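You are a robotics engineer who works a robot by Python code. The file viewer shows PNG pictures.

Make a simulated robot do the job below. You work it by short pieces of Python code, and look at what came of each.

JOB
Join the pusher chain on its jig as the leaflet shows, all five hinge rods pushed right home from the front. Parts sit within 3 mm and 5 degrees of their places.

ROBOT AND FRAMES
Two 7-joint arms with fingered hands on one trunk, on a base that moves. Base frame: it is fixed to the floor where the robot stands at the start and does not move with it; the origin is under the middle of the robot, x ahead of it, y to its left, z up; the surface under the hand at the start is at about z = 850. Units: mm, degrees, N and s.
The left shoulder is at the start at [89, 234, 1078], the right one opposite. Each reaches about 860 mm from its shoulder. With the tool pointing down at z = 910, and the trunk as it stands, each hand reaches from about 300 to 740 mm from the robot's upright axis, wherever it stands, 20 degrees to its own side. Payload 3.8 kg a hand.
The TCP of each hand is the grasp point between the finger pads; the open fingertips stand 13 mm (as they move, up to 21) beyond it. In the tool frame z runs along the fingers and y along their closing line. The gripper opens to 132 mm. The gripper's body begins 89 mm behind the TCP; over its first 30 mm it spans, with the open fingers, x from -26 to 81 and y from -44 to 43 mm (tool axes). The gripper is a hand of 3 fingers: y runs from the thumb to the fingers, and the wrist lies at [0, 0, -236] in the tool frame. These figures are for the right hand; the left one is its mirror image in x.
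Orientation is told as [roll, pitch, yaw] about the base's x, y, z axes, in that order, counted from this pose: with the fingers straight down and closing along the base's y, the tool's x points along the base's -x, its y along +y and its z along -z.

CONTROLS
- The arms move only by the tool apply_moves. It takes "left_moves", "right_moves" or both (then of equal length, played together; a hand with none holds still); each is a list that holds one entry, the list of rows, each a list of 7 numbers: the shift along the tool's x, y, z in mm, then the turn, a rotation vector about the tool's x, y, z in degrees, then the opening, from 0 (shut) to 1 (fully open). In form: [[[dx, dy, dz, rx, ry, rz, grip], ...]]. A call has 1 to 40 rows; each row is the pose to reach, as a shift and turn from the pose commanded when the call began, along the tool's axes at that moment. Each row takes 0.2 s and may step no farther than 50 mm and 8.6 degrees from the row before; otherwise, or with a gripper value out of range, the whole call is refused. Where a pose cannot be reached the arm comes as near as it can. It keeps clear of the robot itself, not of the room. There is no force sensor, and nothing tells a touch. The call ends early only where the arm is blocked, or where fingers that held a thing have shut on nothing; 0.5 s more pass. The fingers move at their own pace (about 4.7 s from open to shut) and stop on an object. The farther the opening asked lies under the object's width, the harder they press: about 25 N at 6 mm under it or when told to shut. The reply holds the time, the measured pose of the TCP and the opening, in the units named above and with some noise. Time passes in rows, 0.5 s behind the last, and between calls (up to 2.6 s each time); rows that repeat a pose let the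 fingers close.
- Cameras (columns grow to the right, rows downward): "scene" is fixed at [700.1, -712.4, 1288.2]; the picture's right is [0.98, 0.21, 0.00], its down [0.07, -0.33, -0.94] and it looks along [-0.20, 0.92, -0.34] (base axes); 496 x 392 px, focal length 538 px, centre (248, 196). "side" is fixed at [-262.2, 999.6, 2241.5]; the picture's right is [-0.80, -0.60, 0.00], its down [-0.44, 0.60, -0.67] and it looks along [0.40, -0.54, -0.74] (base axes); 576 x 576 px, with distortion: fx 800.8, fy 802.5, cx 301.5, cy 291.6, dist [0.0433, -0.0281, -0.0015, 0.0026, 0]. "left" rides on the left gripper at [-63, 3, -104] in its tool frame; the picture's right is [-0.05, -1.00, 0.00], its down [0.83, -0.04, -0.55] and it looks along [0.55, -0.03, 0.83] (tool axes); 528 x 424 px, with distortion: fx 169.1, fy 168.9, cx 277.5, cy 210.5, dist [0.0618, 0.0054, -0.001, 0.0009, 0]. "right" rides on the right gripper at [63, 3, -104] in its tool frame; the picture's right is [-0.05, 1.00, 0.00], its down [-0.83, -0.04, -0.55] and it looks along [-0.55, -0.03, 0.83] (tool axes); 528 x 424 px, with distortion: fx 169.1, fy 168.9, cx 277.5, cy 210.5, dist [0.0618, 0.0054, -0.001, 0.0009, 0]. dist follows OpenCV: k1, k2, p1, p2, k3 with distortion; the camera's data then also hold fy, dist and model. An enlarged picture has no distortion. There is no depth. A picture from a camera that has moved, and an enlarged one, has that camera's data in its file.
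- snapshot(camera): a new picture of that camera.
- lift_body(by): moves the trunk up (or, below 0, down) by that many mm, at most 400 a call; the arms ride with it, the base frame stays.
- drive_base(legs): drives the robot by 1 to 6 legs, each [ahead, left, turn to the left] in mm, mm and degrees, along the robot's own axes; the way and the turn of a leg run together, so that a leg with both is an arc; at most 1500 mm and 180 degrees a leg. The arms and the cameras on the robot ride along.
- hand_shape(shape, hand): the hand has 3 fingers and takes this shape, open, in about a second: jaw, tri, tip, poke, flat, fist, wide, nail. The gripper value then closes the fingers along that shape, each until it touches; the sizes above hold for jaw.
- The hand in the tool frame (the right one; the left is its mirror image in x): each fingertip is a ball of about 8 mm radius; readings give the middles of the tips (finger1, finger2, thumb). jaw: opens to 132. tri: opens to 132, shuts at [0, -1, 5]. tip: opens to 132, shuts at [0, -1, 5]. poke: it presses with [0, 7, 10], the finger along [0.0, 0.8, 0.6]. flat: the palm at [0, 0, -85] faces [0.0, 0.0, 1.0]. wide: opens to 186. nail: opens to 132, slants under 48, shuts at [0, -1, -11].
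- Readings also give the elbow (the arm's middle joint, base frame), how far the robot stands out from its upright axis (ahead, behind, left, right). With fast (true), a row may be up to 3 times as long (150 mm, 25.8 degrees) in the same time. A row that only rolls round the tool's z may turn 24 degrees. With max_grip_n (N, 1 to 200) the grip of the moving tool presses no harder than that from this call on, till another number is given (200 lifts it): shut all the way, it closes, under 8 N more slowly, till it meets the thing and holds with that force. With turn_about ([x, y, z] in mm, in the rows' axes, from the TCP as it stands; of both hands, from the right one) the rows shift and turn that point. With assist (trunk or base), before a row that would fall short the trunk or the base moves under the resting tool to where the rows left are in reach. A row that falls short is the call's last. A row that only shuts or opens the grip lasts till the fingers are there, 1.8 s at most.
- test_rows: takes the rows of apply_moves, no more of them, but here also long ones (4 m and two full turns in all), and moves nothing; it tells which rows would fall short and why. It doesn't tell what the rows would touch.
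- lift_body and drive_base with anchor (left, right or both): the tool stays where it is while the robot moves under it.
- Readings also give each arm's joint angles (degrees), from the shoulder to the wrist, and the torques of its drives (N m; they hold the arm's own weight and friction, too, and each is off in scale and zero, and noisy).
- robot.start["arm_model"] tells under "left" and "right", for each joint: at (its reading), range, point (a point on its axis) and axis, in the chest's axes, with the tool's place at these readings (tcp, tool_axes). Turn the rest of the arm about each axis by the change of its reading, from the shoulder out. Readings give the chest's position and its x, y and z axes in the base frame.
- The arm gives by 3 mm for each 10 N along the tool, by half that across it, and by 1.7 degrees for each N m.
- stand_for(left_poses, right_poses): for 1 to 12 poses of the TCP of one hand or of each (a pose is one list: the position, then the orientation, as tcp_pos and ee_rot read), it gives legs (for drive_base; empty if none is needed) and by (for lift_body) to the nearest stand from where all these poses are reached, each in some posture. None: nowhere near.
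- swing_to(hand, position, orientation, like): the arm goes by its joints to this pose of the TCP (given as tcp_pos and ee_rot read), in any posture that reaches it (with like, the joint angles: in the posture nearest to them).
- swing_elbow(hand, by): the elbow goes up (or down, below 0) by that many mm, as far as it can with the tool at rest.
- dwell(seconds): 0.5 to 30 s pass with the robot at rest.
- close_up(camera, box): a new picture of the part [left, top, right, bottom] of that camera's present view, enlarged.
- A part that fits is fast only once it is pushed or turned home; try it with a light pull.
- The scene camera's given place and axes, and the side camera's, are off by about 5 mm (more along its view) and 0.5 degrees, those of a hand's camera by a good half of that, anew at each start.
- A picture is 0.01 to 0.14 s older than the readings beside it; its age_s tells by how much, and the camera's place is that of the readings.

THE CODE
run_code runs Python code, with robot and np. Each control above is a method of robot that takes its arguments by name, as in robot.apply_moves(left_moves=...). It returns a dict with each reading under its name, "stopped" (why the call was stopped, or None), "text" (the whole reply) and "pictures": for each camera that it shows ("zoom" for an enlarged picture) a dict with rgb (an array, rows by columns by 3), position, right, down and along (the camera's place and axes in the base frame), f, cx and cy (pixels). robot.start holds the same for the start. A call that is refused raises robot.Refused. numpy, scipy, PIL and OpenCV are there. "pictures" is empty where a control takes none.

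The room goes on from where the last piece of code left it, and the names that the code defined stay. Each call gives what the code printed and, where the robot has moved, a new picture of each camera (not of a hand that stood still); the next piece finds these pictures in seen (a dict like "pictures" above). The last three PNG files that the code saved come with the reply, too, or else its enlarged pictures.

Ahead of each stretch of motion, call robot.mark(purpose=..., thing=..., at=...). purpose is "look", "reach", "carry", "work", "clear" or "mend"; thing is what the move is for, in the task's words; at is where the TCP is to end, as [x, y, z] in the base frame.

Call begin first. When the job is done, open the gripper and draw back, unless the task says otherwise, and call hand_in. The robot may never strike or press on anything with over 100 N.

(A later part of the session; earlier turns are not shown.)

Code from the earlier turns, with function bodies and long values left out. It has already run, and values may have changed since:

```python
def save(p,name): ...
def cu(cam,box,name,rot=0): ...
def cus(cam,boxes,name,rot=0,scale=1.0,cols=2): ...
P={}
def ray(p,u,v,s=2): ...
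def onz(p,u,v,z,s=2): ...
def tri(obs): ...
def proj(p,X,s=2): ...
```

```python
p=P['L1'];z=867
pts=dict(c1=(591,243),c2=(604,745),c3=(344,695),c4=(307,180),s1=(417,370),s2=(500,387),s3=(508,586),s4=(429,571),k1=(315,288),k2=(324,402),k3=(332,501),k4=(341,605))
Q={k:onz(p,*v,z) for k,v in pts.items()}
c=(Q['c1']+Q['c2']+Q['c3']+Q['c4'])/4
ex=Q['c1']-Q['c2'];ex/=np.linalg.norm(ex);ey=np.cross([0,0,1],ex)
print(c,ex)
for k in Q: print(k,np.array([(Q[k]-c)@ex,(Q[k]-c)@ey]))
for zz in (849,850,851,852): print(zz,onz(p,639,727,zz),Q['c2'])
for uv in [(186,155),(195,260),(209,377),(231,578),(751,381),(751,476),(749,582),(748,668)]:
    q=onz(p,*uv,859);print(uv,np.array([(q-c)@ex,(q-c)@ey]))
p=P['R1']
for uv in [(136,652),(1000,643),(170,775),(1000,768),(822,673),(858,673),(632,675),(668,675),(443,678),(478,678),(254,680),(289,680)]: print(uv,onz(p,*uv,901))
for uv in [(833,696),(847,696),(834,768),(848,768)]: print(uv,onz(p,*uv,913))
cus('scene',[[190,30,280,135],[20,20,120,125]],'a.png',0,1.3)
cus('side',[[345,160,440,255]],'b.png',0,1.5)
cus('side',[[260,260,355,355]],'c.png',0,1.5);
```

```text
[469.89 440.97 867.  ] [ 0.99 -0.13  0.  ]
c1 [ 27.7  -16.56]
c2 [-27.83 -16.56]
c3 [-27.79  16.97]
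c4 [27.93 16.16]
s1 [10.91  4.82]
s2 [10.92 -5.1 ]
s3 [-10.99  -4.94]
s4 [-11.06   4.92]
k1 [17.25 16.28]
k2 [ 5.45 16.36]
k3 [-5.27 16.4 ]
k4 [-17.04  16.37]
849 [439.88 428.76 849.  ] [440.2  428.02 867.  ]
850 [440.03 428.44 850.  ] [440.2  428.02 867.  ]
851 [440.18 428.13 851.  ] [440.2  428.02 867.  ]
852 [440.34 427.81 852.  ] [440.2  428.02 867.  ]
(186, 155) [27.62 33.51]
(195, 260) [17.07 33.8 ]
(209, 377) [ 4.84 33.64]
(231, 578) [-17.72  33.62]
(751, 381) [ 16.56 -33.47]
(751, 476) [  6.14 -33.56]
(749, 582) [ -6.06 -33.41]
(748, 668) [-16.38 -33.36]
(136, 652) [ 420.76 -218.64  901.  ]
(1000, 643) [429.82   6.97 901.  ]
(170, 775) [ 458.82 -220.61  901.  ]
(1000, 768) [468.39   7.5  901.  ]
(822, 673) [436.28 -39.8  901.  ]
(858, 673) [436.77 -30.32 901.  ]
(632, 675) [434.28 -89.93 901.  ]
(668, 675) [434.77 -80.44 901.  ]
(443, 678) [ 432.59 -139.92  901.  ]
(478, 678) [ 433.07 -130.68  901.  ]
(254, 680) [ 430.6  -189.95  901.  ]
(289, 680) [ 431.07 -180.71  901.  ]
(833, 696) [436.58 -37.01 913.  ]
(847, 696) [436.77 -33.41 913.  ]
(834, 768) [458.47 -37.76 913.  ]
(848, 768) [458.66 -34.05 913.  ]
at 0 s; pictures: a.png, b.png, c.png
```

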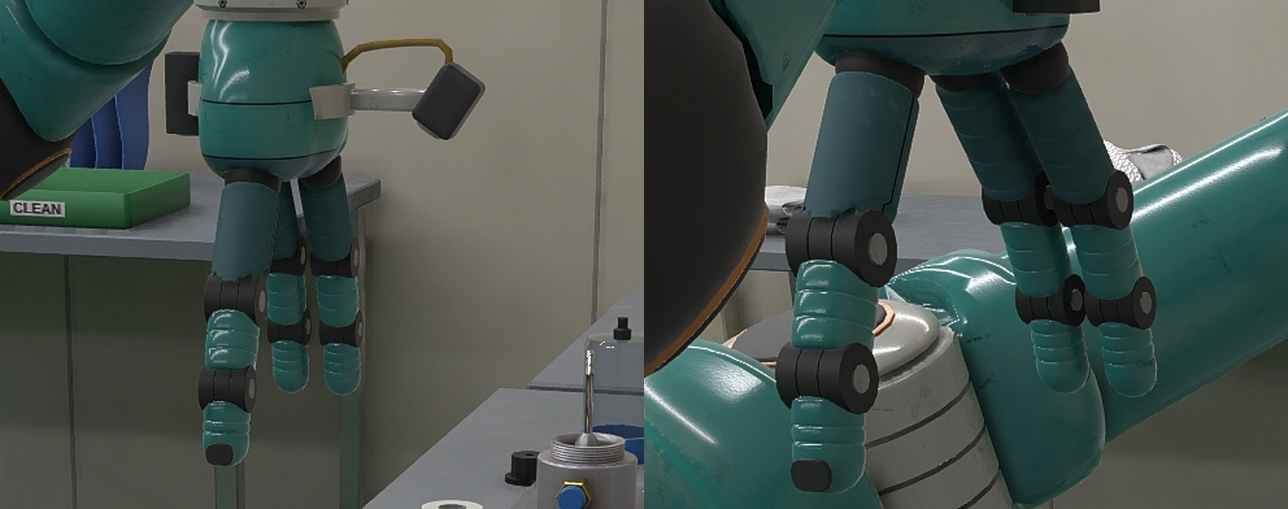

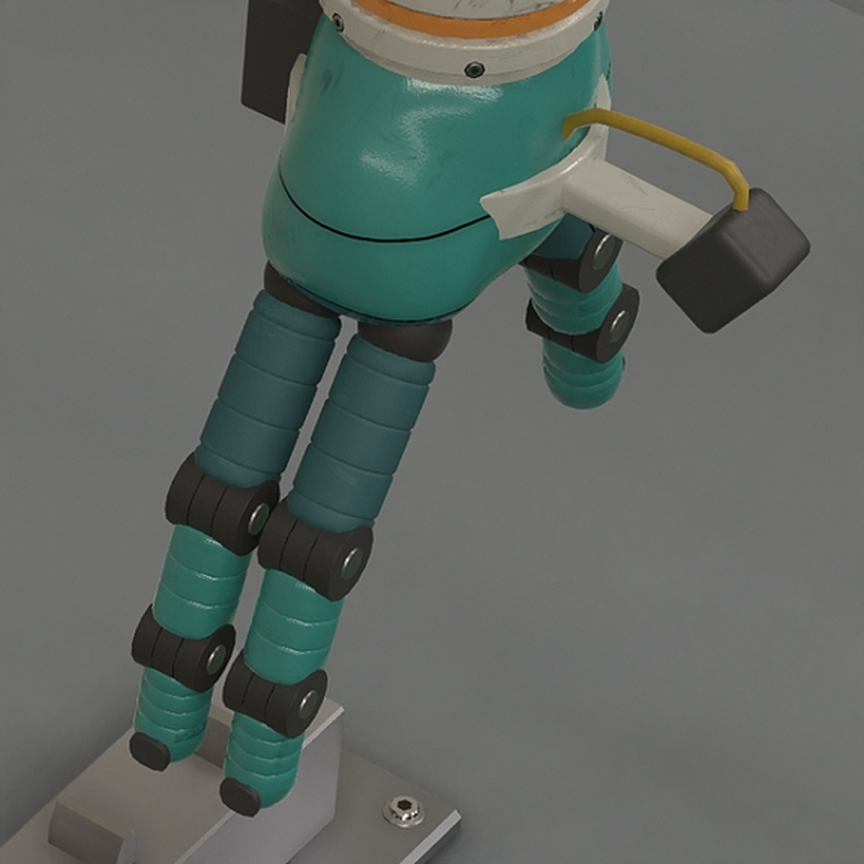

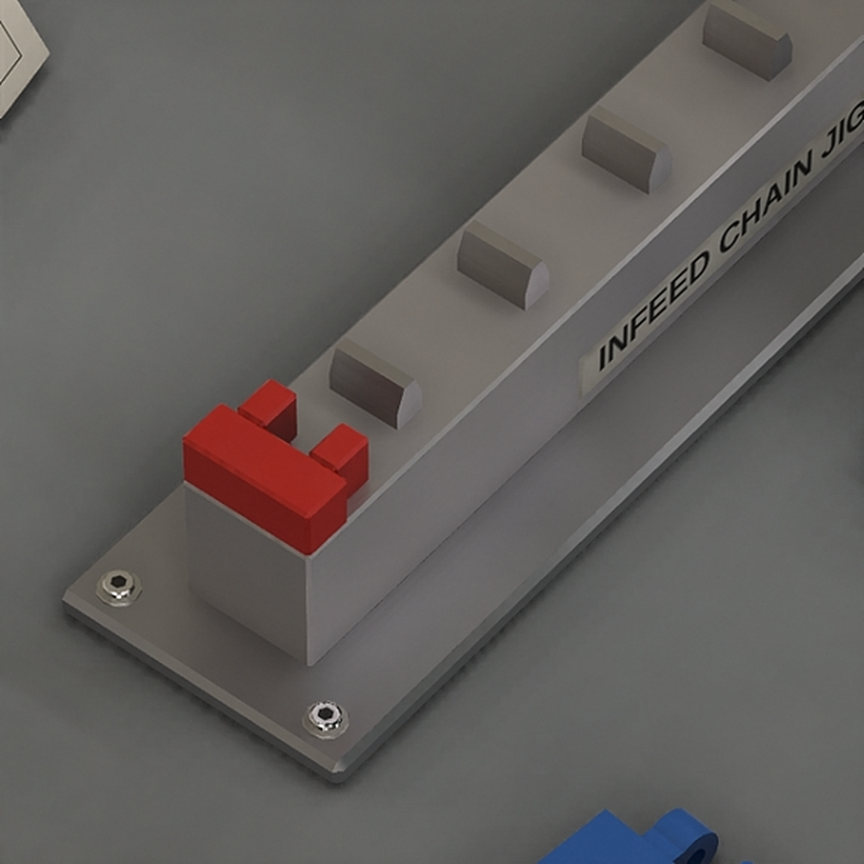

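```python
src = r'''
import numpy as np, cv2
from PIL import Image
from scipy.spatial.transform import Rotation as Rot
from scipy.ndimage import map_coordinates
R0=np.diag([-1.,1,-1])
def Rrpy(e): return Rot.from_euler('xyz',e,degrees=True).as_matrix()@R0
def rpy(R): return Rot.from_matrix(R@R0).as_euler('xyz',degrees=True)
def Rv(w):
    return cv2.Rodrigues(np.radians(np.asarray(w,float)))[0]
def vR(R): return np.degrees(Rot.from_matrix(R).as_rotvec())
def Rz(a): return Rv([0,0,a])
def Ry(a): return Rv([0,a,0])
def Rx(a): return Rv([a,0,0])
def TT(R,t):
    T=np.eye(4);T[:3,:3]=R;T[:3,3]=t;return T
def T6(v): return TT(Rv(v[3:6]),v[:3])
def inv(T): return TT(T[:3,:3].T,-T[:3,:3].T@T[:3,3])
def ap(T,X): return np.asarray(X,float)@T[:3,:3].T+T[:3,3]
def camT(p):
    R=np.stack([p['right'],p['down'],p['along']],1).astype(float)
    U,_,V=np.linalg.svd(R);return TT(U@V,p['position'])
def segs2pts(S):
    X=[];T=[]
    for a,b,n in S:
        a=np.array(a,float);b=np.array(b,float);t=(np.arange(n)+.5)/n*0.84+0.08
        X.append(a+t[:,None]*(b-a));T.append(np.tile((b-a)/np.linalg.norm(b-a),(n,1)))
    return np.vstack(X),np.vstack(T)
def boxpl(lo,hi,e=0.12):
    return np.vstack([np.eye(3),-np.eye(3)]),np.r_[np.array(hi)-e,-np.array(lo)-e]
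def cylpl(ax,c,r,a0,a1,e=0.12):
    th=np.arange(16)*np.pi/8;o=[i for i in range(3) if i!=ax]
    A=np.zeros((18,3));A[:16,o[0]]=np.cos(th);A[:16,o[1]]=np.sin(th);A[16,ax]=1;A[17,ax]=-1
    b=np.r_[np.cos(th)*c[0]+np.sin(th)*c[1]+r*0.98-e,a1-e,-a0-e];return A,b
def rect(x0,x1,y0,y1,z,nx,ny):
    return [((x0,y0,z),(x1,y0,z),nx),((x0,y1,z),(x1,y1,z),nx),((x0,y0,z),(x0,y1,z),ny),((x1,y0,z),(x1,y1,z),ny)]
def knuck(d):
    w,b,H,sx,sy,r,hp,k1,k2,k3,k4,rh=d
    return [(hp,-w,-k1),(hp,-k2,k2),(hp,k1,w),(-hp,k3,k4),(-hp,-k4,-k3)]
def m_link(V,c,white=False):
    d=V['ld'];w,b,H,sx,sy,r,hp,k1,k2,k3,k4,rh=d
    S=rect(-w,w,-b,b,H,14,10)+rect(-sx,sx,-sy,sy,H,8,5)
    for s in(-1,1): S+=[((s*w,-b,0),(s*w,-b,H),4),((s*w,-b,0),(s*w,b,0),5)]
    for y,x0,x1 in knuck(d):
        v=np.array([c[1]-y,c[2]-H/2]);D=np.linalg.norm(v);a=np.arctan2(v[1],v[0]);q=np.arccos(min(1,r/D))
        a=a-q if y>0 else a+q
        S.append(((x0,y+r*np.cos(a),H/2+r*np.sin(a)),(x1,y+r*np.cos(a),H/2+r*np.sin(a)),3))
    X,T=segs2pts(S);X=[X];T=[T]
    th=np.radians([-50,-25,0,25,50,70,90,110]);t2=np.arange(12)*np.pi/6
    for y,x0,x1 in knuck(d):
        sg=np.sign(y)
        for x in(x0,x1):
            X.append(np.c_[np.full(8,x),y+sg*r*np.cos(th),H/2+r*np.sin(th)]);T.append(np.c_[np.zeros(8),-sg*np.sin(th),np.cos(th)])
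    for x in(-w,w):
        X.append(np.c_[np.full(12,x),hp+rh*np.cos(t2),H/2+rh*np.sin(t2)]);T.append(np.c_[np.zeros(12),-np.sin(t2),np.cos(t2)])
    return np.vstack(X),np.vstack(T)
def o_link(V,white=False):
    d=V['ld'];w,b,H,sx,sy,r,hp,k1,k2,k3,k4,rh=d
    O=[boxpl((-w,-b,0),(w,b,H))]
    for y,x0,x1 in knuck(d):
        O.append(cylpl(0,(y,H/2),r,x0,x1));O.append(boxpl((x0,min(y,0),.5),(x1,max(y,0),H-.5)))
    if white: O.append(boxpl((-w-.5,-14,H-1),(w+.5,-7.5,H+31)))
    return O
def m_jig(V,c):
    pit,tx,ty,tt,th,bw,y0,y1,tx2=V['jd']
    S=[]
    for i in range(6):
        y=(2.5-i)*pit
        S+=rect(-tx2,tx2,y-tt,y+tt,th,6,3)+rect(-tx,tx,y-ty,y+ty,0,6,4)
    S+=rect(-bw,bw,y0,y1,-0.4,8,50)
    return segs2pts(S)
def o_jig(V):
    pit,tx,ty,tt,th,bw,y0,y1,tx2=V['jd']
    O=[boxpl((-bw,y0,-50),(bw,y1,-0.4)),boxpl((-bw-1,y1-13,-1),(bw+1,y1+1,18)),boxpl((-16,y1-22,0),(16,y1,18))]
    for i in range(6):
        y=(2.5-i)*pit;A,b=boxpl((-tx,y-ty,0),(tx,y+ty,th))
        k=(ty-tt)/(th-5)
        O.append((np.vstack([A,[0,1,k],[0,-1,k]]),np.r_[b,y+tt+k*th-.15,-y+tt+k*th-.15]))
    return O
def m_rod(V,c):
    # origin under the head, z toward the tip
    rs,L,rh,hl=V['rd'];S=[]
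    D=np.hypot(c[0],c[1]);a=np.arctan2(c[1],c[0])
    for r,z0,z1,n in((rs,-3,L-1,20),(rh,-hl,0,7)):
        q=np.arccos(min(1,r/D))
        for s in(-1,1):
            x,y=r*np.cos(a+s*q),r*np.sin(a+s*q);S.append(((x,y,z0),(x,y,z1),n))
    X,T=segs2pts(S);X=[X];T=[T]
    for z,sg in((-hl+.3,1 if c[2]>-hl else -1),(-.3,1 if c[2]<0 else -1)):
        t=a+np.radians(np.linspace(-60,60,7))+(0 if sg>0 else np.pi)
        X.append(np.c_[(rh-.3)*np.cos(t),(rh-.3)*np.sin(t),np.full(7,z)]);T.append(np.c_[-np.sin(t),np.cos(t),np.zeros(7)])
    return np.vstack(X),np.vstack(T)
def o_rod(V):
    rs,L,rh,hl=V['rd'];return [cylpl(2,(0,0),rs,-1,L),cylpl(2,(0,0),rh-.35,-hl+.3,-.3)]
MOD={'link':(m_link,o_link,'ld'),'wlink':(lambda V,c:m_link(V,c,True),lambda V:o_link(V,True),'ld'),'jig':(m_jig,o_jig,'jd'),'rod':(m_rod,o_rod,'rd')}
class BA:
    def __init__(s):
        s.V={};s.pri={};s.obj={};s.pics=[];s.blocks={};s.tcp={}
    def par(s,n,v,sig):
        s.V[n]=np.array(v,float);s.pri[n]=(np.array(v,float),np.ones(len(v))*np.array(sig,float))
    def dT(s,pic,V):
        k=pic['step']
        if k is None: return np.eye(4)
        T=s.tcp[k];return T@T6(V[k])@inv(T)
    def cam(s,pic,V=None):
        V=V or s.V
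        return s.dT(pic,V)@pic['T']@T6(V['c_'+pic['cam']])
    def pr(s,pic,X,V=None,C=None):
        if C is None: C=s.cam(pic,V)
        Y=(np.asarray(X,float)-C[:3,3])@C[:3,:3];V=V or s.V
        return Y[...,:2]/Y[...,2:]*pic['f']+[pic['cx'],pic['cy']]+V['px']
    def ray(s,pic,u,v,sc=1):
        C=s.cam(pic);d=C[:3,:3]@np.array([(u/sc-pic['cx']-s.V['px'][0])/pic['f'],(v/sc-pic['cy']-s.V['px'][1])/pic['f'],1]);return C[:3,3],d/np.linalg.norm(d)
    def pose(s,o,pic=None,V=None): return s.obj[o]['pose'](V or s.V,pic)
    def pts(s,pic,o,V=None):
        V=V or s.V;C=s.cam(pic,V);T=s.pose(o,pic,V)
        X,Tn=MOD[s.obj[o]['kind']][0](V,ap(inv(T),C[:3,3]))
        return ap(T,X),Tn@T[:3,:3].T,C
    def vis(s,pic,X,C):
        ok=np.ones(len(X),bool)
        for o in pic['objs']+pic.get('occ',[]):
            Ti=inv(s.pose(o,pic));x=ap(Ti,X);d=ap(Ti,C[:3,3])-x
            for A,b in MOD[s.obj[o]['kind']][1](s.V):
                num=b-x@A.T;den=d@A.T;den[abs(den)<1e-9]=1e-9;t=num/den
                t1=np.where(den>0,t,1).min(1);t0=np.where(den<0,t,0).max(1)
                ok&=~(t1>np.maximum(t0,0))
        return ok
    def match(s,pic,o,rng,thr=2.0):
        X,Tn,C=s.pts(pic,o);u=s.pr(pic,X,C=C);t=s.pr(pic,X+Tn*.1,C=C)-u
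        dep=(X-C[:3,3])@C[:3,2];sc=pic['f']/np.maximum(dep,1)
        tl=np.linalg.norm(t,axis=1);t/=tl[:,None]+1e-12;n=np.c_[-t[:,1],t[:,0]]
        h,w=pic['rgb'].shape[:2];R=max(2.5,rng*np.median(sc));R=min(R,40)
        ok=s.vis(pic,X,C)&(dep>20)&(u[:,0]>R+2)&(u[:,0]<w-R-2)&(u[:,1]>R+2)&(u[:,1]<h-R-2)&(tl>.025*sc)
        if 'valid' in s.obj[o]: ok&=s.obj[o]['valid'](X)
        idx=np.where(ok)[0];key=(pic['id'],o);s.blocks.pop(key,None)
        if len(idx)<6: return 0
        idx=idx[pic['mask'][u[idx,1].astype(int),u[idx,0].astype(int)]==0]
        if len(idx)<6: return 0
        ss=np.arange(-R-1,R+1.01,.25);ts=np.linspace(-1.5,1.5,4)
        G=u[idx,None,None,:]+ss[None,:,None,None]*n[idx,None,None,:]+ts[None,None,:,None]*t[idx,None,None,:]-.5
        im=cv2.GaussianBlur(pic['rgb'].astype(np.float32),(0,0),.7)
        pf=np.stack([map_coordinates(im[...,c],[G[...,1],G[...,0]],order=1,mode='nearest').mean(2) for c in range(3)],-1)
        g=np.linalg.norm(pf[:,6:]-pf[:,:-6],axis=-1)/1.5;sm=ss[3:-3]
        pk=np.zeros_like(g,bool);pk[:,1:-1]=(g[:,1:-1]>=g[:,:-2])&(g[:,1:-1]>g[:,2:])
        score=np.where(pk&(g>thr),np.sqrt(g)*np.exp(-.5*(sm/R*1.5)**2),0);j=score.argmax(1);good=score.max(1)>0
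        off=np.zeros(len(j))
        for i,jj in enumerate(j):
            a,b=max(0,jj-4),jj+5;ww=np.maximum(g[i,a:b]-.6*g[i,jj],0)+1e-9;off[i]=(ww*sm[a:b]).sum()/ww.sum()
        gs=g[np.arange(len(j)),j]
        if good.sum()<6: return 0
        idx=idx[good]
        s.blocks[key]=dict(pic=pic,o=o,idx=idx,m=u[idx]+off[good,None]*n[idx],n=n[idx],sig=np.hypot(np.hypot(.4,2.5/gs[good]),.08*sc[idx]))
        return len(idx)
    def res(s,B,V):
        X,_,C=s.pts(B['pic'],B['o'],V)
        return ((s.pr(B['pic'],X[B['idx']],V,C)-B['m'])*B['n']).sum(1)/B['sig']
    def deps(s,B):
        pic=B['pic'];ob=s.obj[B['o']]
        return list(dict.fromkeys(['px','c_'+pic['cam']]+([pic['step']] if pic['step'] else [])+ob['deps'](pic)+[MOD[ob['kind']][2]]))
    def solve(s,free=None,pics=None,it=3,c=1.5,wt=.35):
        free=list(s.V) if free is None else free
        ids=None if pics is None else {p['id'] for p in pics}
        Bs=[B for B in s.blocks.values() if (ids is None or B['pic']['id'] in ids) and any(d in free for d in s.deps(B))]
        off={};N=0
        for f in free: off[f]=N;N+=len(s.V[f])
        for _ in range(it):
            L=[]
            for B in Bs:
                r=s.res(B,s.V);J=[];ix=[]
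                for d in s.deps(B):
                    if d not in off: continue
                    for k in range(len(s.V[d])):
                        V=dict(s.V);v=V[d].copy();v[k]+=1e-3;V[d]=v
                        J.append((s.res(B,V)-r)/1e-3);ix.append(off[d]+k)
                L.append((r,np.array(J).T,np.array(ix)))
            dx=np.zeros(N)
            for cc in (c*4,c*2,c,c,c):
                H=np.zeros((N,N));g=np.zeros(N)
                for f in free:
                    m,sg=s.pri[f];i=np.arange(len(m))+off[f];H[i,i]+=1/sg**2;g[i]+=(s.V[f]-m)/sg**2
                for r,J,ix in L:
                    w=wt/(1+((r+J@dx[ix])/cc)**2);H[np.ix_(ix,ix)]+=J.T@(J*w[:,None]);g[ix]+=J.T@(w*r)
                dx=-np.linalg.solve(H,g)
            for f in free: s.V[f]=s.V[f]+dx[off[f]:off[f]+len(s.V[f])]
        sd=np.sqrt(np.diag(np.linalg.inv(H)));s.sd={f:sd[off[f]:off[f]+len(s.V[f])] for f in free}
        return float(np.median(abs(np.concatenate([r+J@dx[ix] for r,J,ix in L])))) if L else None
    def draw(s,pic,sc=2,meas=False,rot=0):
        im=cv2.resize(pic['rgb'],None,fx=sc,fy=sc,interpolation=cv2.INTER_CUBIC)
        im=(255*(im/255.)**.75).astype('uint8')
        for o in pic['objs']:
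            X,_,C=s.pts(pic,o);ok=s.vis(pic,X,C)&((X-C[:3,3])@C[:3,2]>20)
            for q in s.pr(pic,X[ok])*sc-.5:
                if abs(q).max()<5000: cv2.circle(im,(int(q[0]*16),int(q[1]*16)),18,(255,255,0),-1,cv2.LINE_AA,4)
            B=s.blocks.get((pic['id'],o))
            if meas and B:
                for q in B['m']*sc-.5: cv2.circle(im,(int(q[0]*16),int(q[1]*16)),14,(255,0,0),-1,cv2.LINE_AA,4)
        return np.rot90(im,rot)
    def add(s,p,cam,objs,step=None,steps=None):
        rgb=np.ascontiguousarray(np.asarray(p['rgb']).astype('uint8'))
        hsv=cv2.cvtColor(cv2.GaussianBlur(rgb,(0,0),1.5),cv2.COLOR_RGB2HSV)
        m=((hsv[...,0]>72)&(hsv[...,0]<99)&(hsv[...,1]>95)).astype('uint8')
        m=cv2.dilate(cv2.morphologyEx(m,cv2.MORPH_OPEN,np.ones((5,5))),np.ones((11,11)))
        pic=dict(id=len(s.pics),rgb=rgb,mask=m,cam=cam,T=camT(p),f=p['f'],cx=p['cx'],cy=p['cy'],objs=list(objs),step=step,steps=steps)
        s.pics.append(pic);return pic
def mont(ims,name,cols=2):
    h=max(i.shape[0] for i in ims);w=max(i.shape[1] for i in ims);cols=min(cols,len(ims));rows=(len(ims)+cols-1)//cols
    M=np.zeros((h*rows,w*cols,3),'uint8')
    for k,i in enumerate(ims): M[(k//cols)*h:(k//cols)*h+i.shape[0],(k%cols)*w:(k%cols)*w+i.shape[1]]=i
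    Image.fromarray(M).save(name)
'''
exec(src)
ba=BA()
ba.par('px',[0,0],0.01)
for c in('left','right'): ba.par('c_'+c,[0]*6,[2,2,2,.3,.3,.3])
for c in('scene','side'): ba.par('c_'+c,[0]*6,[5,5,10,.5,.5,.5])
ba.par('ld',[28,16.5,16,11,5,8,25,17.2,5.3,6,16.5,3.8],[.3,.3,.3,.3,.3,.3,.05,.3,.3,.3,.3,.5])
ba.par('jd',[50,10.7,4.7,1.8,12,19.6,-162,170,10.7],[.3,.5,.5,.5,1,1,3,3,.5])
ba.par('rd',[3.1,56,6.5,16],[.3,.01,.5,1])
ba.par('tz',[850],3)
ba.par('jig',[447,-60.5,901,-2.3],[20,20,20,5])
def jigT(V=None,pic=None):
    v=(V or ba.V)['jig'];return TT(Rz(v[3]),v[:3])
ba.obj['jig']=dict(kind='jig',pose=jigT,deps=lambda pic:['jig'])
def table_link(n,kind,x,y,a):
    ba.par(n,[x,y,a],[20,20,20])
    ba.obj[n]=dict(kind=kind,pose=lambda V,pic,n=n:TT(Rz(V[n][2]),[V[n][0],V[n][1],V['tz'][0]]),deps=lambda pic,n=n:[n,'tz'])
def init_link(p,slot,e0,e1,z=866):
    c=np.mean([onz(p,*q,z) for q in slot],0);d=onz(p,*e1,z)-onz(p,*e0,z)
    m=(onz(p,*e1,z)+onz(p,*e0,z))/2-c
    if np.cross(d,m)[2]<0: d=-d
    return c[0],c[1],np.degrees(np.arctan2(d[1],d[0]))
I=dict(D=init_link(P['L1'],[(417,370),(508,586)],(307,180),(344,695)),
 C=init_link(P['L2'],[(213,509),(334,570)],(115,439),(420,476)),
 W2=init_link(P['L2'],[(751,406),(843,497)],(828,279),(932,555)),
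 W1=init_link(P['L3'],[(301,274),(403,340)],(226,197),(523,241)),
 B=init_link(P['L3'],[(778,646),(774,739)],(763,563),(650,786)),
 A=init_link(P['R1'],[(742,193),(795,279)],(682,125),(722,357)))
for k,v in I.items(): print(k,np.array(v));table_link(k,'wlink' if k[0]=='W' else 'link',*v)
print({k:{a:b for a,b in v.items() if a!='rgb'} for k,v in robot.start['pictures'].items()})
r=robot.snapshot(camera='left');print(r['text'])
```

```text
D [469.77 441.29  -8.03]
C [343.91 436.53 -94.42]
W2 [ 366.61  337.54 -157.59]
W1 [394.8  242.25 -95.05]
B [316.84 136.35  -8.29]
A [ 333.13  -47.6  -175.17]
{'scene': {'position': array([ 700.1, -712.4, 1288.2]), 'right': array([0.98, 0.21, 0.  ]), 'down': array([ 0.07, -0.33, -0.94]), 'along': array([-0.2 ,  0.92, -0.34]), 'f': 538.5, 'cx': 248.0, 'cy': 196.0, 'age_s': 0.119}, 'right': {'position': array([ 240.5,  -30.8, 1259.1]), 'right': array([0.05, 1.  , 0.  ]), 'down': array([ 0.83, -0.04,  0.56]), 'along': array([ 0.55, -0.03, -0.83]), 'f': 169.1, 'cx': 277.5, 'cy': 210.5, 'fy': 168.9, 'dist': array([ 0.06,  0.01, -0.  ,  0.  ,  0.  ]), 'model': 'radial', 'age_s': 0.094}, 'left': {'position': array([ 491.6,  322. , 1184.9]), 'right': array([ 0.05, -1.  ,  0.  ]), 'down': array([-0.83, -0.04,  0.56]), 'along': array([-0.55, -0.03, -0.83]), 'f': 169.1, 'cx': 277.5, 'cy': 210.5, 'fy': 168.9, 'dist': array([ 0.06,  0.01, -0.  ,  0.  ,  0.  ]), 'model': 'radial', 'age_s': 0.108}, 'side': {'position': array([-262.2,  999.6, 2241.5]), 'right': array([-0.8, -0.6,  0. ]), 'down': array([-0.44,  0.6 , -0.67]), 'along': array([ 0.4 , -0.54, -0.74]), 'f': 800.8, 'cx': 301.5, 'cy': 291.6, 'fy': 802.5, 'dist': array([ 0.04, -0.03, -0.  ,  0.  ,  0.  ]), 'model': 'radial', 'age_s': 0.119}}
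taken
at 0 s; pictures: none, as the robot has not moved
```

```python
ST={'r':robot.start,'n':0}
CAM0=robot.start['pictures']
def newstep():
    r=ST['r'];ST['n']+=1;ST['steps']={};ST['full']={}
    for h in('left','right'):
        k='%s%d'%(h,ST['n']);ba.tcp[k]=TT(Rrpy(r[h+'_ee_rot']),r[h+'_tcp_pos']);ST['steps'][h]=k
def usestep(h):
    k=ST['steps'][h]
    if k not in ba.V: ba.par(k,[0]*6,STEPSIG)
    return k
STEPSIG=[.2,.2,.2,.05,.05,.05]
def full(cam):
    if cam not in ST['full']: ST['full'][cam]=robot.snapshot(camera=cam)['pictures'][cam]
    return ST['full'][cam]
def fullpx(cam,X):
    p=full(cam);C=camT(p)@T6(ba.V['c_'+cam]);Y=ap(inv(C),np.atleast_2d(X))
    K=np.array([[p['f'],0,p['cx']],[0,p.get('fy',p['f']),p['cy']],[0,0,1]])
    return cv2.projectPoints(Y,np.zeros(3),np.zeros(3),K,np.array(p.get('dist',np.zeros(5)),float))[0][:,0]
def shot(cam,X,rad,objs,occ=()):
    X=np.asarray(X,float)
    u=fullpx(cam,X+rad*np.vstack([np.eye(3),-np.eye(3)])*[1,1,.5]);H,W=full(cam)['rgb'].shape[:2]
    c=(u.min(0)+u.max(0))/2;hw=(u.max(0)-u.min(0))/2;s=min(max(hw[0]/W,hw[1]/H,1/12),.5)
    hw=np.array([W,H])*s;c=np.clip(c,hw,[W,H]-hw)
    p=robot.close_up(camera=cam,box=[float(x) for x in np.r_[c-hw,c+hw]])['pictures']['zoom']
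    pic=ba.add(p,cam,objs,usestep(cam) if cam in('left','right') else None,dict(ST['steps']));pic['occ']=list(occ)
    return pic
def ctr(o,pt=(0,0,8)): return ap(ba.pose(o,dict(steps=ST['steps'])),pt)
def J(x,y,z): return ap(jigT(),[x,y,z])
def fit(pics,rngs,free=None,allp=False,objs=None):
    for g in rngs:
        n=[[ba.match(p,o,g) for o in p['objs'] if objs is None or o in objs] for p in pics]
        m=ba.solve(free,None if allp else pics,it=2)
    print('n',n,'med',m)
def show(pics,name,sc=1,cols=3,meas=False,rot=0): mont([ba.draw(p,sc,meas,rot) for p in pics],name,cols)
newstep()
pl=[shot('left',ctr(o),48,[o]) for o in('D','C','W2','W1','B')]
pr=[shot('right',ctr('A'),48,['A'])]+[shot('right',J(0,y,5),90,['jig']) for y in(-85,85)]
fit(pl+pr,[3,2,1],['A','B','C','D','W1','W2','jig'])
for k in ['A','B','C','D','W1','W2','jig']: print(k,ba.V[k])
show(pl+pr[:1],'a.png');show(pr[1:],'b.png',1.5)
```

```text
n [[168], [175], [160], [152], [148], [173], [148], [145]] med 0.5441305532331812
A [ 333.19  -47.81 -174.79]
B [316.74 136.42  -8.51]
C [343.89 436.49 -93.98]
D [469.71 441.27  -7.28]
W1 [394.58 242.43 -95.22]
W2 [ 366.65  337.53 -157.45]
jig [445.58 -60.35 902.05  -2.22]
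at 0 s; pictures: a.png, b.png
```

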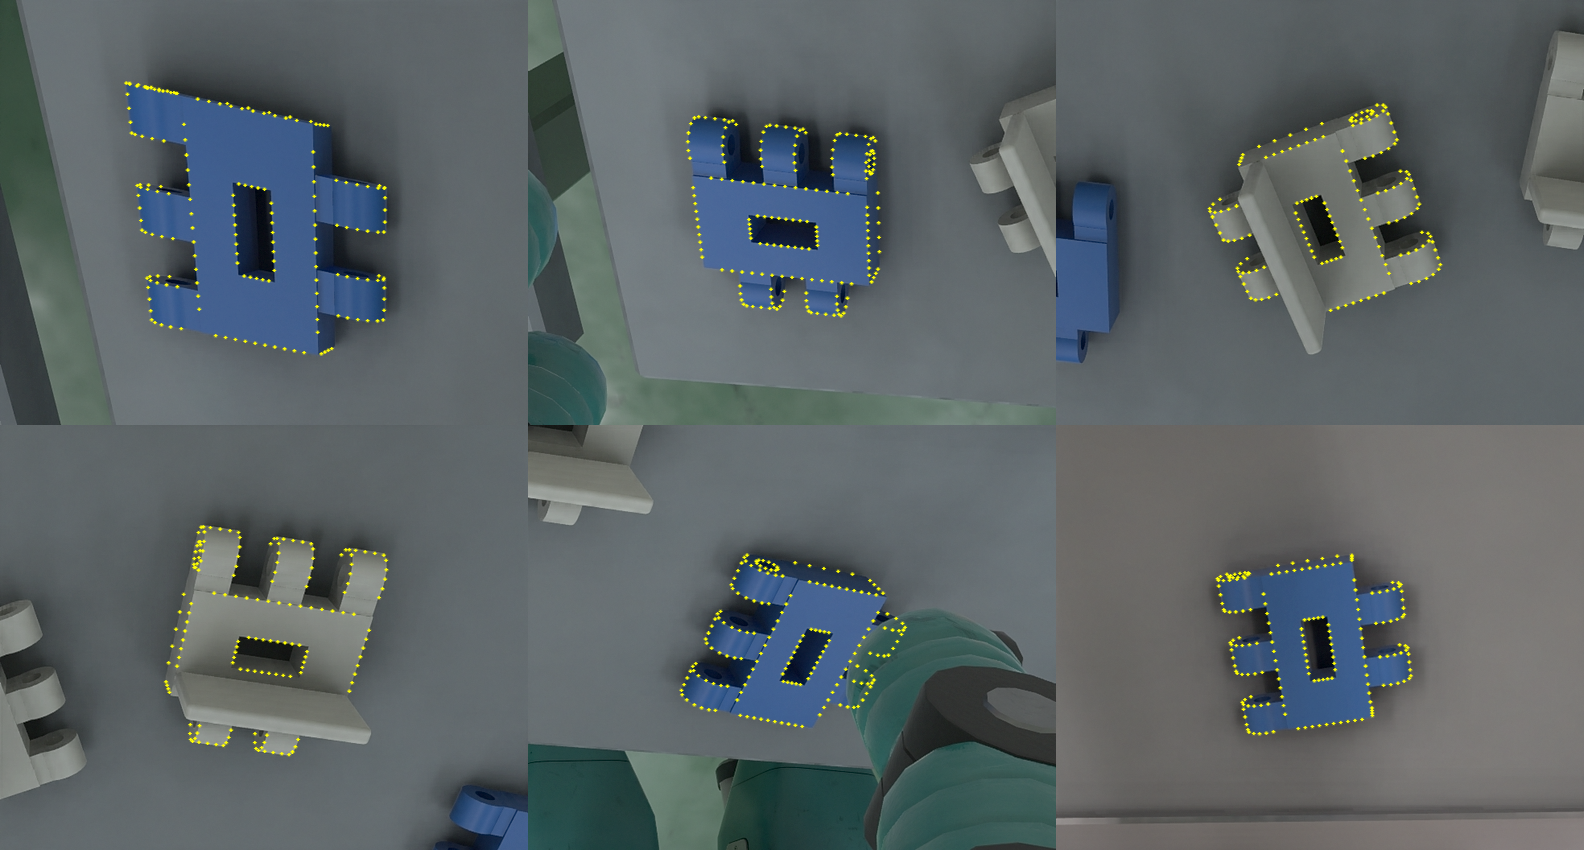

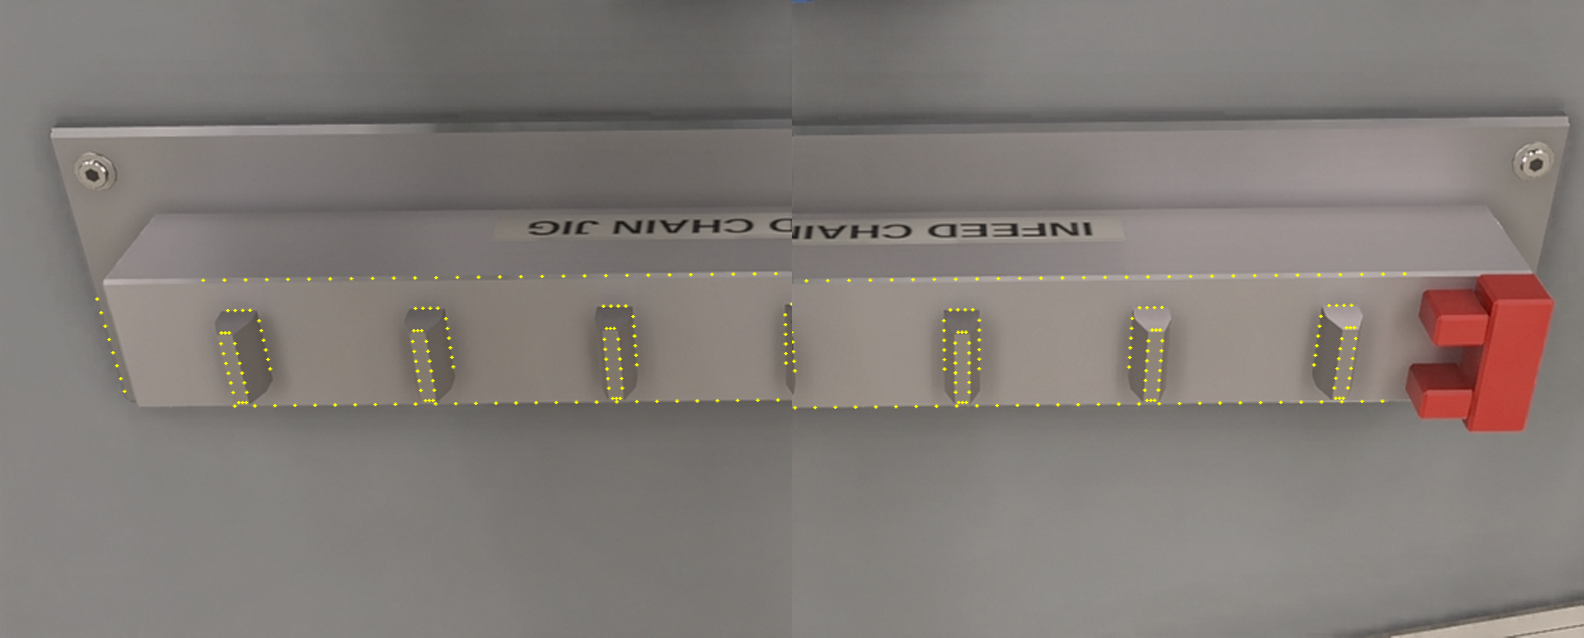

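```python
ba.V['jd'][6]=-158;ba.pri['jd'][0][6]=-158
def coarse(pic,o,rng,mr=1.2):
    X,Tn,C=ba.pts(pic,o);u=ba.pr(pic,X,C=C);t=ba.pr(pic,X+Tn*.1,C=C)-u;t/=np.linalg.norm(t,axis=1)[:,None]+1e-12
    h,w=pic['rgb'].shape[:2];ok=ba.vis(pic,X,C)&(u[:,0]>0)&(u[:,0]<w)&(u[:,1]>0)&(u[:,1]<h)
    if ok.sum()<6: return None
    sc=np.median(pic['f']/((X[ok]-C[:3,3])@C[:3,2]));R=int(rng*sc)+1
    im=cv2.GaussianBlur(pic['rgb'].astype(np.float32),(0,0),1.3)
    gx=cv2.Sobel(im,-1,1,0)/8*(1-pic['mask'])[...,None];gy=cv2.Sobel(im,-1,0,1)/8*(1-pic['mask'])[...,None]
    gx=np.pad(gx,((R,R),(R,R),(0,0)));gy=np.pad(gy,((R,R),(R,R),(0,0)));S=0
    for (a,b),(tx,ty) in zip(u[ok].astype(int),t[ok]):
        sx=gx[b:b+2*R+1,a:a+2*R+1];sy=gy[b:b+2*R+1,a:a+2*R+1]
        S=S+np.sqrt(np.maximum(np.linalg.norm(-ty*sx+tx*sy,axis=-1)-np.linalg.norm(tx*sx+ty*sy,axis=-1),0))
    j,i=np.unravel_index(S.argmax(),S.shape);d=np.array([i-R,j-R])
    pic['cx']+=d[0];pic['cy']+=d[1];n=ba.match(pic,o,mr);pic['cx']-=d[0];pic['cy']-=d[1]
    return np.round(d/sc,1),n
def cfit(pics,rng=10,free=None,allp=True,objs=None):
    print([[coarse(p,o,rng) for o in p['objs'] if objs is None or o in objs] for p in pics])
    ba.solve(free,None if allp else pics);fit(pics,[1.2,.7],free,allp,objs)
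px=[shot('left',J(0,95,5),70,['jig']),shot('left',ctr('A'),48,['A']),shot('right',ctr('B'),48,['B']),shot('right',ctr('W2'),48,['W2']),shot('right',ctr('D'),48,['D'])]
ps=[shot('scene',J(0,-110,5),50,['jig']),shot('scene',J(0,70,5),50,['jig']),shot('scene',ctr('A'),48,['A']),shot('scene',ctr('B'),48,['B']),shot('scene',ctr('D'),48,['D'])]
pd=[shot('side',J(0,70,5),50,['jig'])]+[shot('side',ctr(o),48,[o]) for o in 'ABD']
cfit(px+ps+pd,22)
fit(ba.pics,[1,.7])
def rep(keys=None):
    for k in keys or ba.V: print(k,ba.V[k],'+-',ba.sd.get(k))
rep()
show(px,'a.png');show(ps,'b.png');show(pd,'c.png',cols=2)
```

```text
[[(array([-6. ,  3.2]), 119)], [(array([-4.1,  4.1]), 176)], [(array([-4.5,  5.9]), 165)], [(array([-8.1,  5.9]), 135)], [(array([-9.8,  5.3]), 171)], [(array([-4.4, -2.8]), 101)], [(array([-3.7, -2.9]), 160)], [(array([-5.1, -4.8]), 176)], [(array([-1.2, -3.1]), 175)], [(array([-1.2, -1.5]), 173)], [(array([14.1,  8.4]), 206)], [(array([14.4,  7.6]), 178)], [(array([11.4,  2.5]), 153)], [(array([13.8, -0.3]), 180)]]
n [[121], [176], [165], [134], [173], [109], [157], [172], [175], [172], [203], [178], [153], [180]] med 0.2507321600613048
n [[168], [175], [156], [147], [147], [172], [139], [149], [116], [176], [165], [134], [173], [109], [157], [172], [175], [172], [203], [178], [153], [180]] med 0.2450278305549396
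px [-0.  0.] +- [0.01 0.01]
c_left [ 2.8  -2.28  0.64 -0.14 -0.22  0.04] +- [1.42 1.35 1.28 0.06 0.09 0.12]
c_right [ 2.9  -1.64 -1.55  0.13  0.15 -0.05] +- [1.4  1.34 1.31 0.07 0.09 0.12]
c_scene [ 3.12 -2.72  1.64 -0.21 -0.05 -0.4 ] +- [2.46 1.34 2.16 0.02 0.12 0.05]
c_side [ 2.72 -4.85 -5.   -0.02 -0.53 -0.08] +- [2.8  1.65 3.03 0.04 0.09 0.1 ]
ld [27.69 16.36 16.19 10.94  4.92  7.99 25.02 17.17  5.28  5.94 16.5   3.31] +- [0.05 0.03 0.06 0.03 0.02 0.03 0.04 0.04 0.02 0.03 0.04 0.04]
jd [  50.07   10.42    4.36    2.04   13.6    19.99 -158.07  170.     10.77] +- [0.09 0.05 0.06 0.03 0.06 0.04 0.31 3.   0.04]
rd [ 3.1 56.   6.5 16. ] +- [0.3  0.01 0.5  1.  ]
tz [850.83] +- [1.35]
jig [443.31 -56.28 900.46  -2.14] +- [1.4  1.42 1.31 0.13]
D [471.08 438.53  -7.47] +- [1.49 1.47 0.13]
C [346.06 434.28 -94.21] +- [1.48 1.44 0.15]
W2 [ 368.53  335.88 -157.49] +- [1.39 1.39 0.14]
W1 [396.07 241.52 -95.32] +- [1.34 1.36 0.15]
B [318.68 136.61  -8.64] +- [1.32 1.34 0.14]
A [ 330.03  -43.74 -174.76] +- [1.39 1.39 0.13]
left1 [-0.02 -0.03  0.02 -0.01  0.01  0.01] +- [0.2  0.2  0.2  0.05 0.05 0.05]
right1 [ 0.02  0.03 -0.    0.    0.   -0.  ] +- [0.2  0.2  0.2  0.05 0.05 0.05]
at 0 s; pictures: a.png, b.png, c.png
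```

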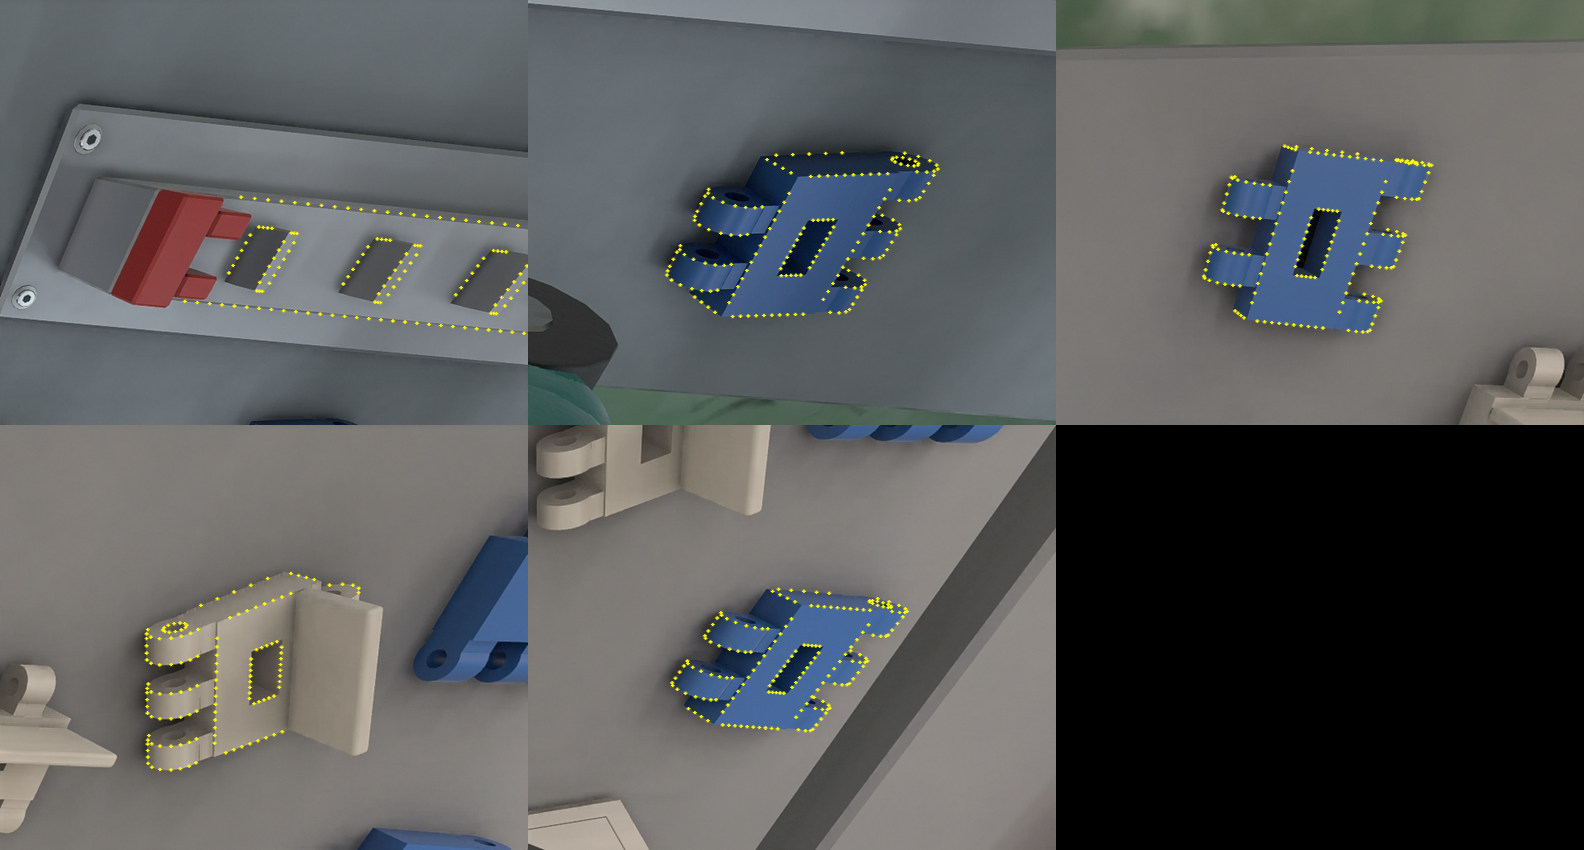

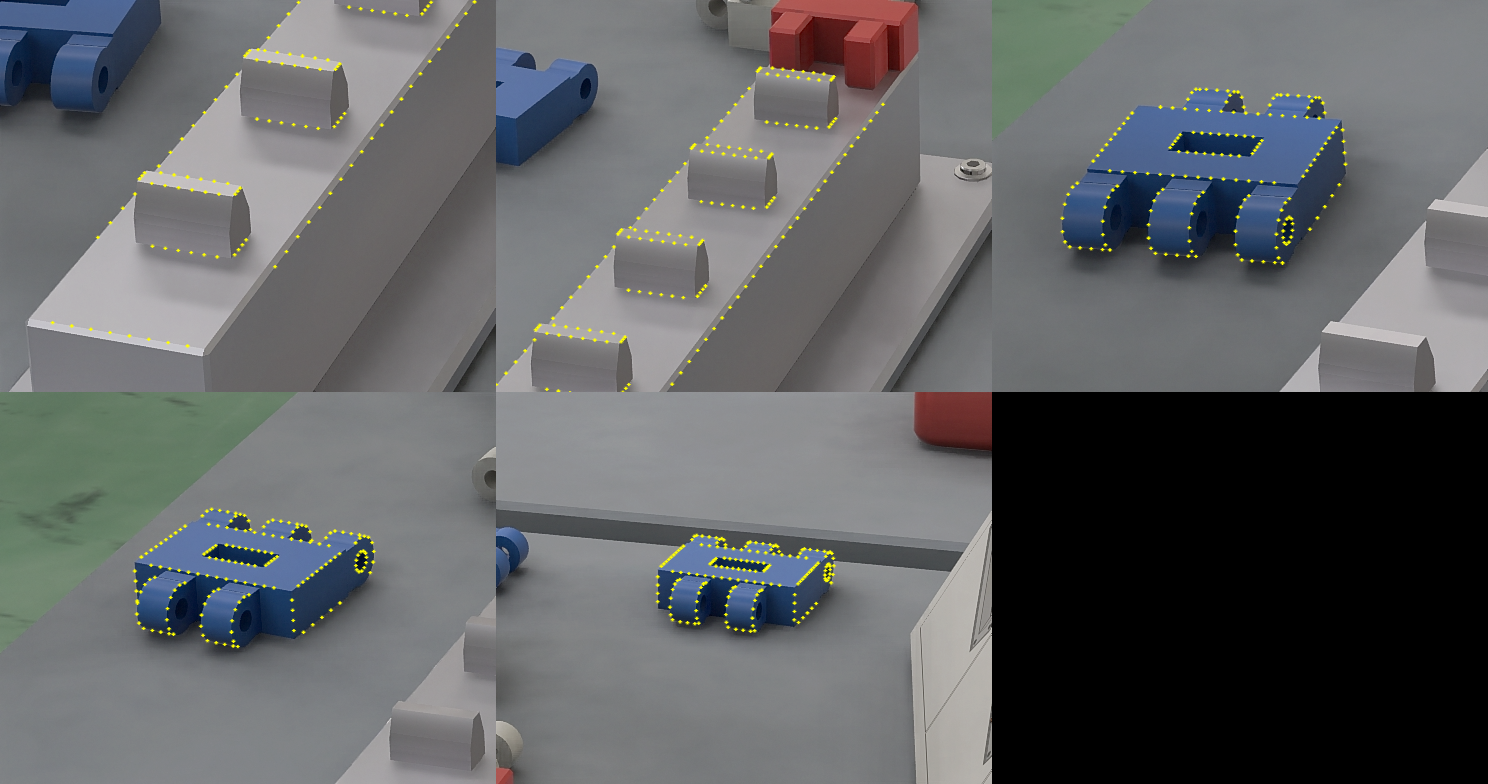

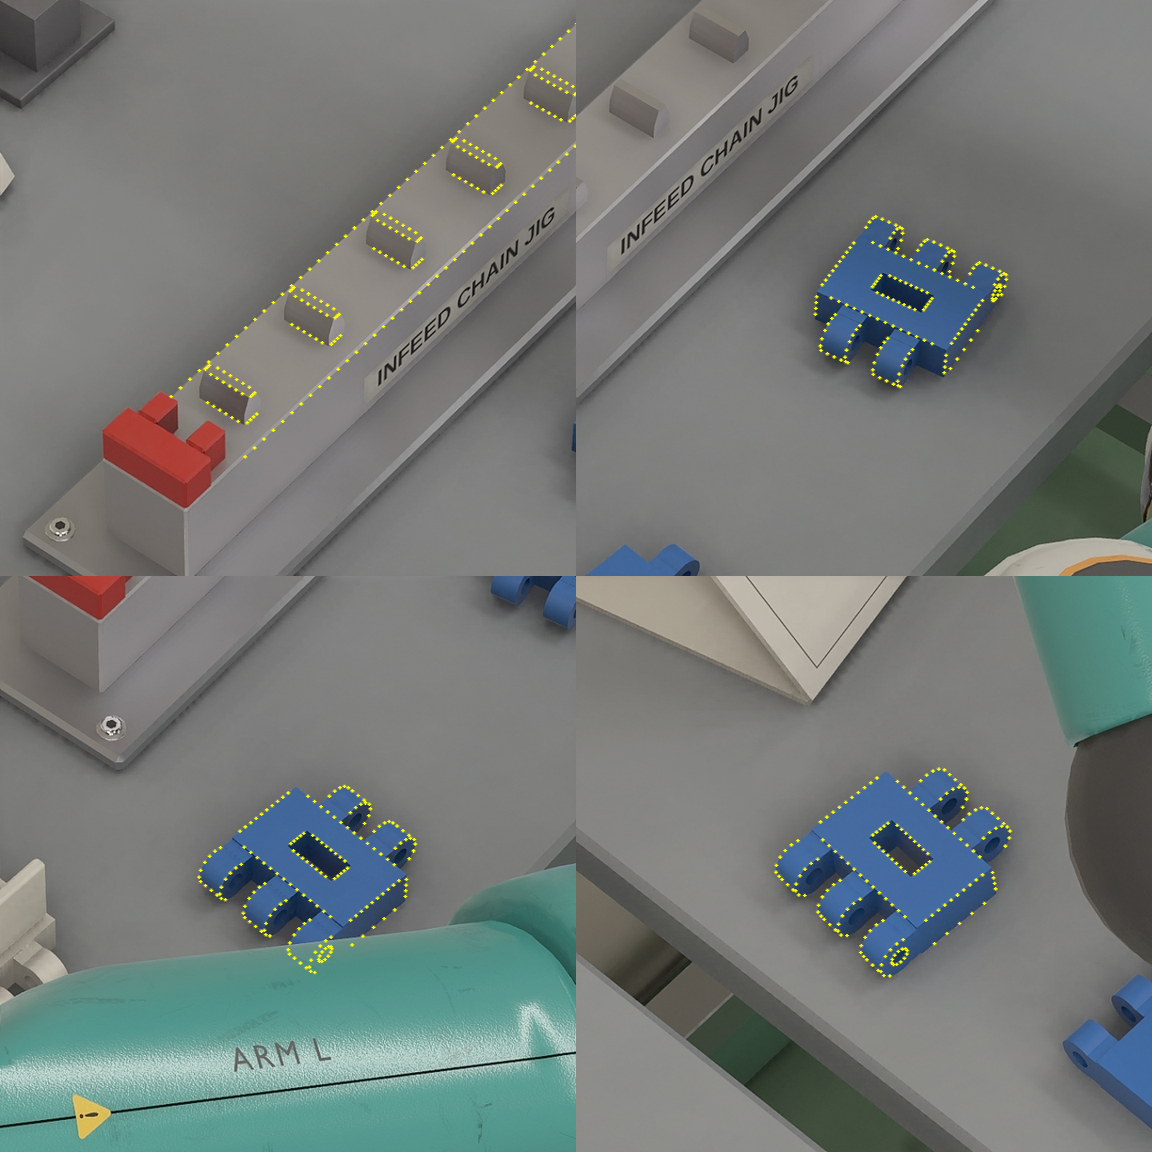

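```python
def Tm(h): 
    r=ST['r'];return TT(Rrpy(r[h+'_ee_rot']),r[h+'_tcp_pos'])
def drawtips(pic,h,sc=1.5,r=8):
    im=np.ascontiguousarray(ba.draw(pic,sc));C=ba.cam(pic)
    for c in ap(Tm(h),ST['r'][h+'_fingertips']):
        d=c-C[:3,3];D=np.linalg.norm(d);d/=D;a=np.cross(d,[0,0,1]);a/=np.linalg.norm(a);b=np.cross(d,a)
        t=np.arange(24)*np.pi/12;X=c-d*r*r/D+r*np.sqrt(1-r*r/D/D)*(np.cos(t)[:,None]*a+np.sin(t)[:,None]*b)
        for q in ba.pr(pic,X)*sc-.5: cv2.circle(im,(int(q[0]*16),int(q[1]*16)),18,(255,0,255),-1,cv2.LINE_AA,4)
    return im
ims=[];ims2=[]
for h in('left','right'):
    tp=ap(Tm(h),ST['r'][h+'_fingertips'])
    ims.append(drawtips(shot('scene',tp.mean(0),40,[]),h))
    for i in(0,2): ims2.append(drawtips(shot(h,tp[i],25,[]),h,1))
mont(ims,'a.png');mont(ims2,'b.png')
def rack_rod(n,x,y,z):
    ba.par(n,[x,y,z,0,0],[10,10,10,2,2])
    ba.obj[n]=dict(kind='rod',pose=lambda V,pic,n=n:TT(Rv([V[n][3],V[n][4],0])@R0,V[n][:3]),deps=lambda pic,n=n:[n],valid=lambda X:X[:,2]>890)
pa=ba.add(P['S3'],'scene',[]);pb=ba.add(P['R3'],'right',[],'right1')
def tri2(obs):
    A=np.zeros((3,3));b=np.zeros(3);rs=[]
    for ob in obs:
        o,d=ba.ray(*ob);M=np.eye(3)-np.outer(d,d);A+=M;b+=M@o;rs.append((o,M))
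    x=np.linalg.solve(A,b);return x,[round(float(np.linalg.norm(M@(x-o))),2) for o,M in rs]
RODS=['r%d'%i for i in range(5)]
for n,a,b in zip(RODS,[(166,186),(335,209),(509,232),(685,255),(866,279)],[(488,406),(493,504),(500,597),(505,683),(510,763)]):
    x,e=tri2([(pa,*a,2),(pb,*b,2)]);print(x,e);rack_rod(n,x[0],x[1],x[2]-15)
print('rack top corner',tri2([(pa,67,361,2),(pb,434,227,2)]))
pq=[shot('scene',ctr('r1',(0,0,0)),55,RODS[:3]),shot('scene',ctr('r3',(0,0,0)),55,RODS[2:]),shot('side',ctr('r1',(0,0,0)),55,RODS[:4]),shot('right',ctr('r2',(0,0,0)),55,RODS)]
fit(pq,[2.5,1.5,1,.7],RODS+['rd']);rep(RODS+['rd'])
show(pq,'c.png',1.3,2)
```

```text
[658.97 -72.05 924.68] [0.02, 0.02]
[694.9  -73.52 924.48] [0.19, 0.19]
[731.16 -74.54 924.4 ] [0.12, 0.12]
[766.94 -75.87 924.53] [0.1, 0.1]
[802.86 -77.13 924.52] [0.09, 0.09]
rack top corner (array([640.88, -85.05, 886.69]), [0.2, 0.2])
n [[44, 44, 44], [44, 44, 44], [42, 42, 42, 41], [42, 38, 39, 38, 32]] med 0.6073503288835838
r0 [659.33 -71.84 911.38   0.33   0.09] +- [0.04 0.06 0.08 0.36 0.23]
r1 [695.34 -72.95 911.35   1.98   0.44] +- [0.04 0.07 0.08 0.39 0.22]
r2 [731.31 -74.24 911.29   2.25   0.24] +- [0.03 0.07 0.07 0.37 0.14]
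r3 [767.38 -75.49 911.3    2.24   0.23] +- [0.04 0.07 0.08 0.41 0.2 ]
r4 [803.28 -77.1  911.29   0.29  -0.07] +- [0.04 0.12 0.09 0.92 0.25]
rd [ 2.96 56.    5.96 13.61] +- [0.02 0.01 0.02 0.07]
at 0 s; pictures: a.png, b.png, c.png
```

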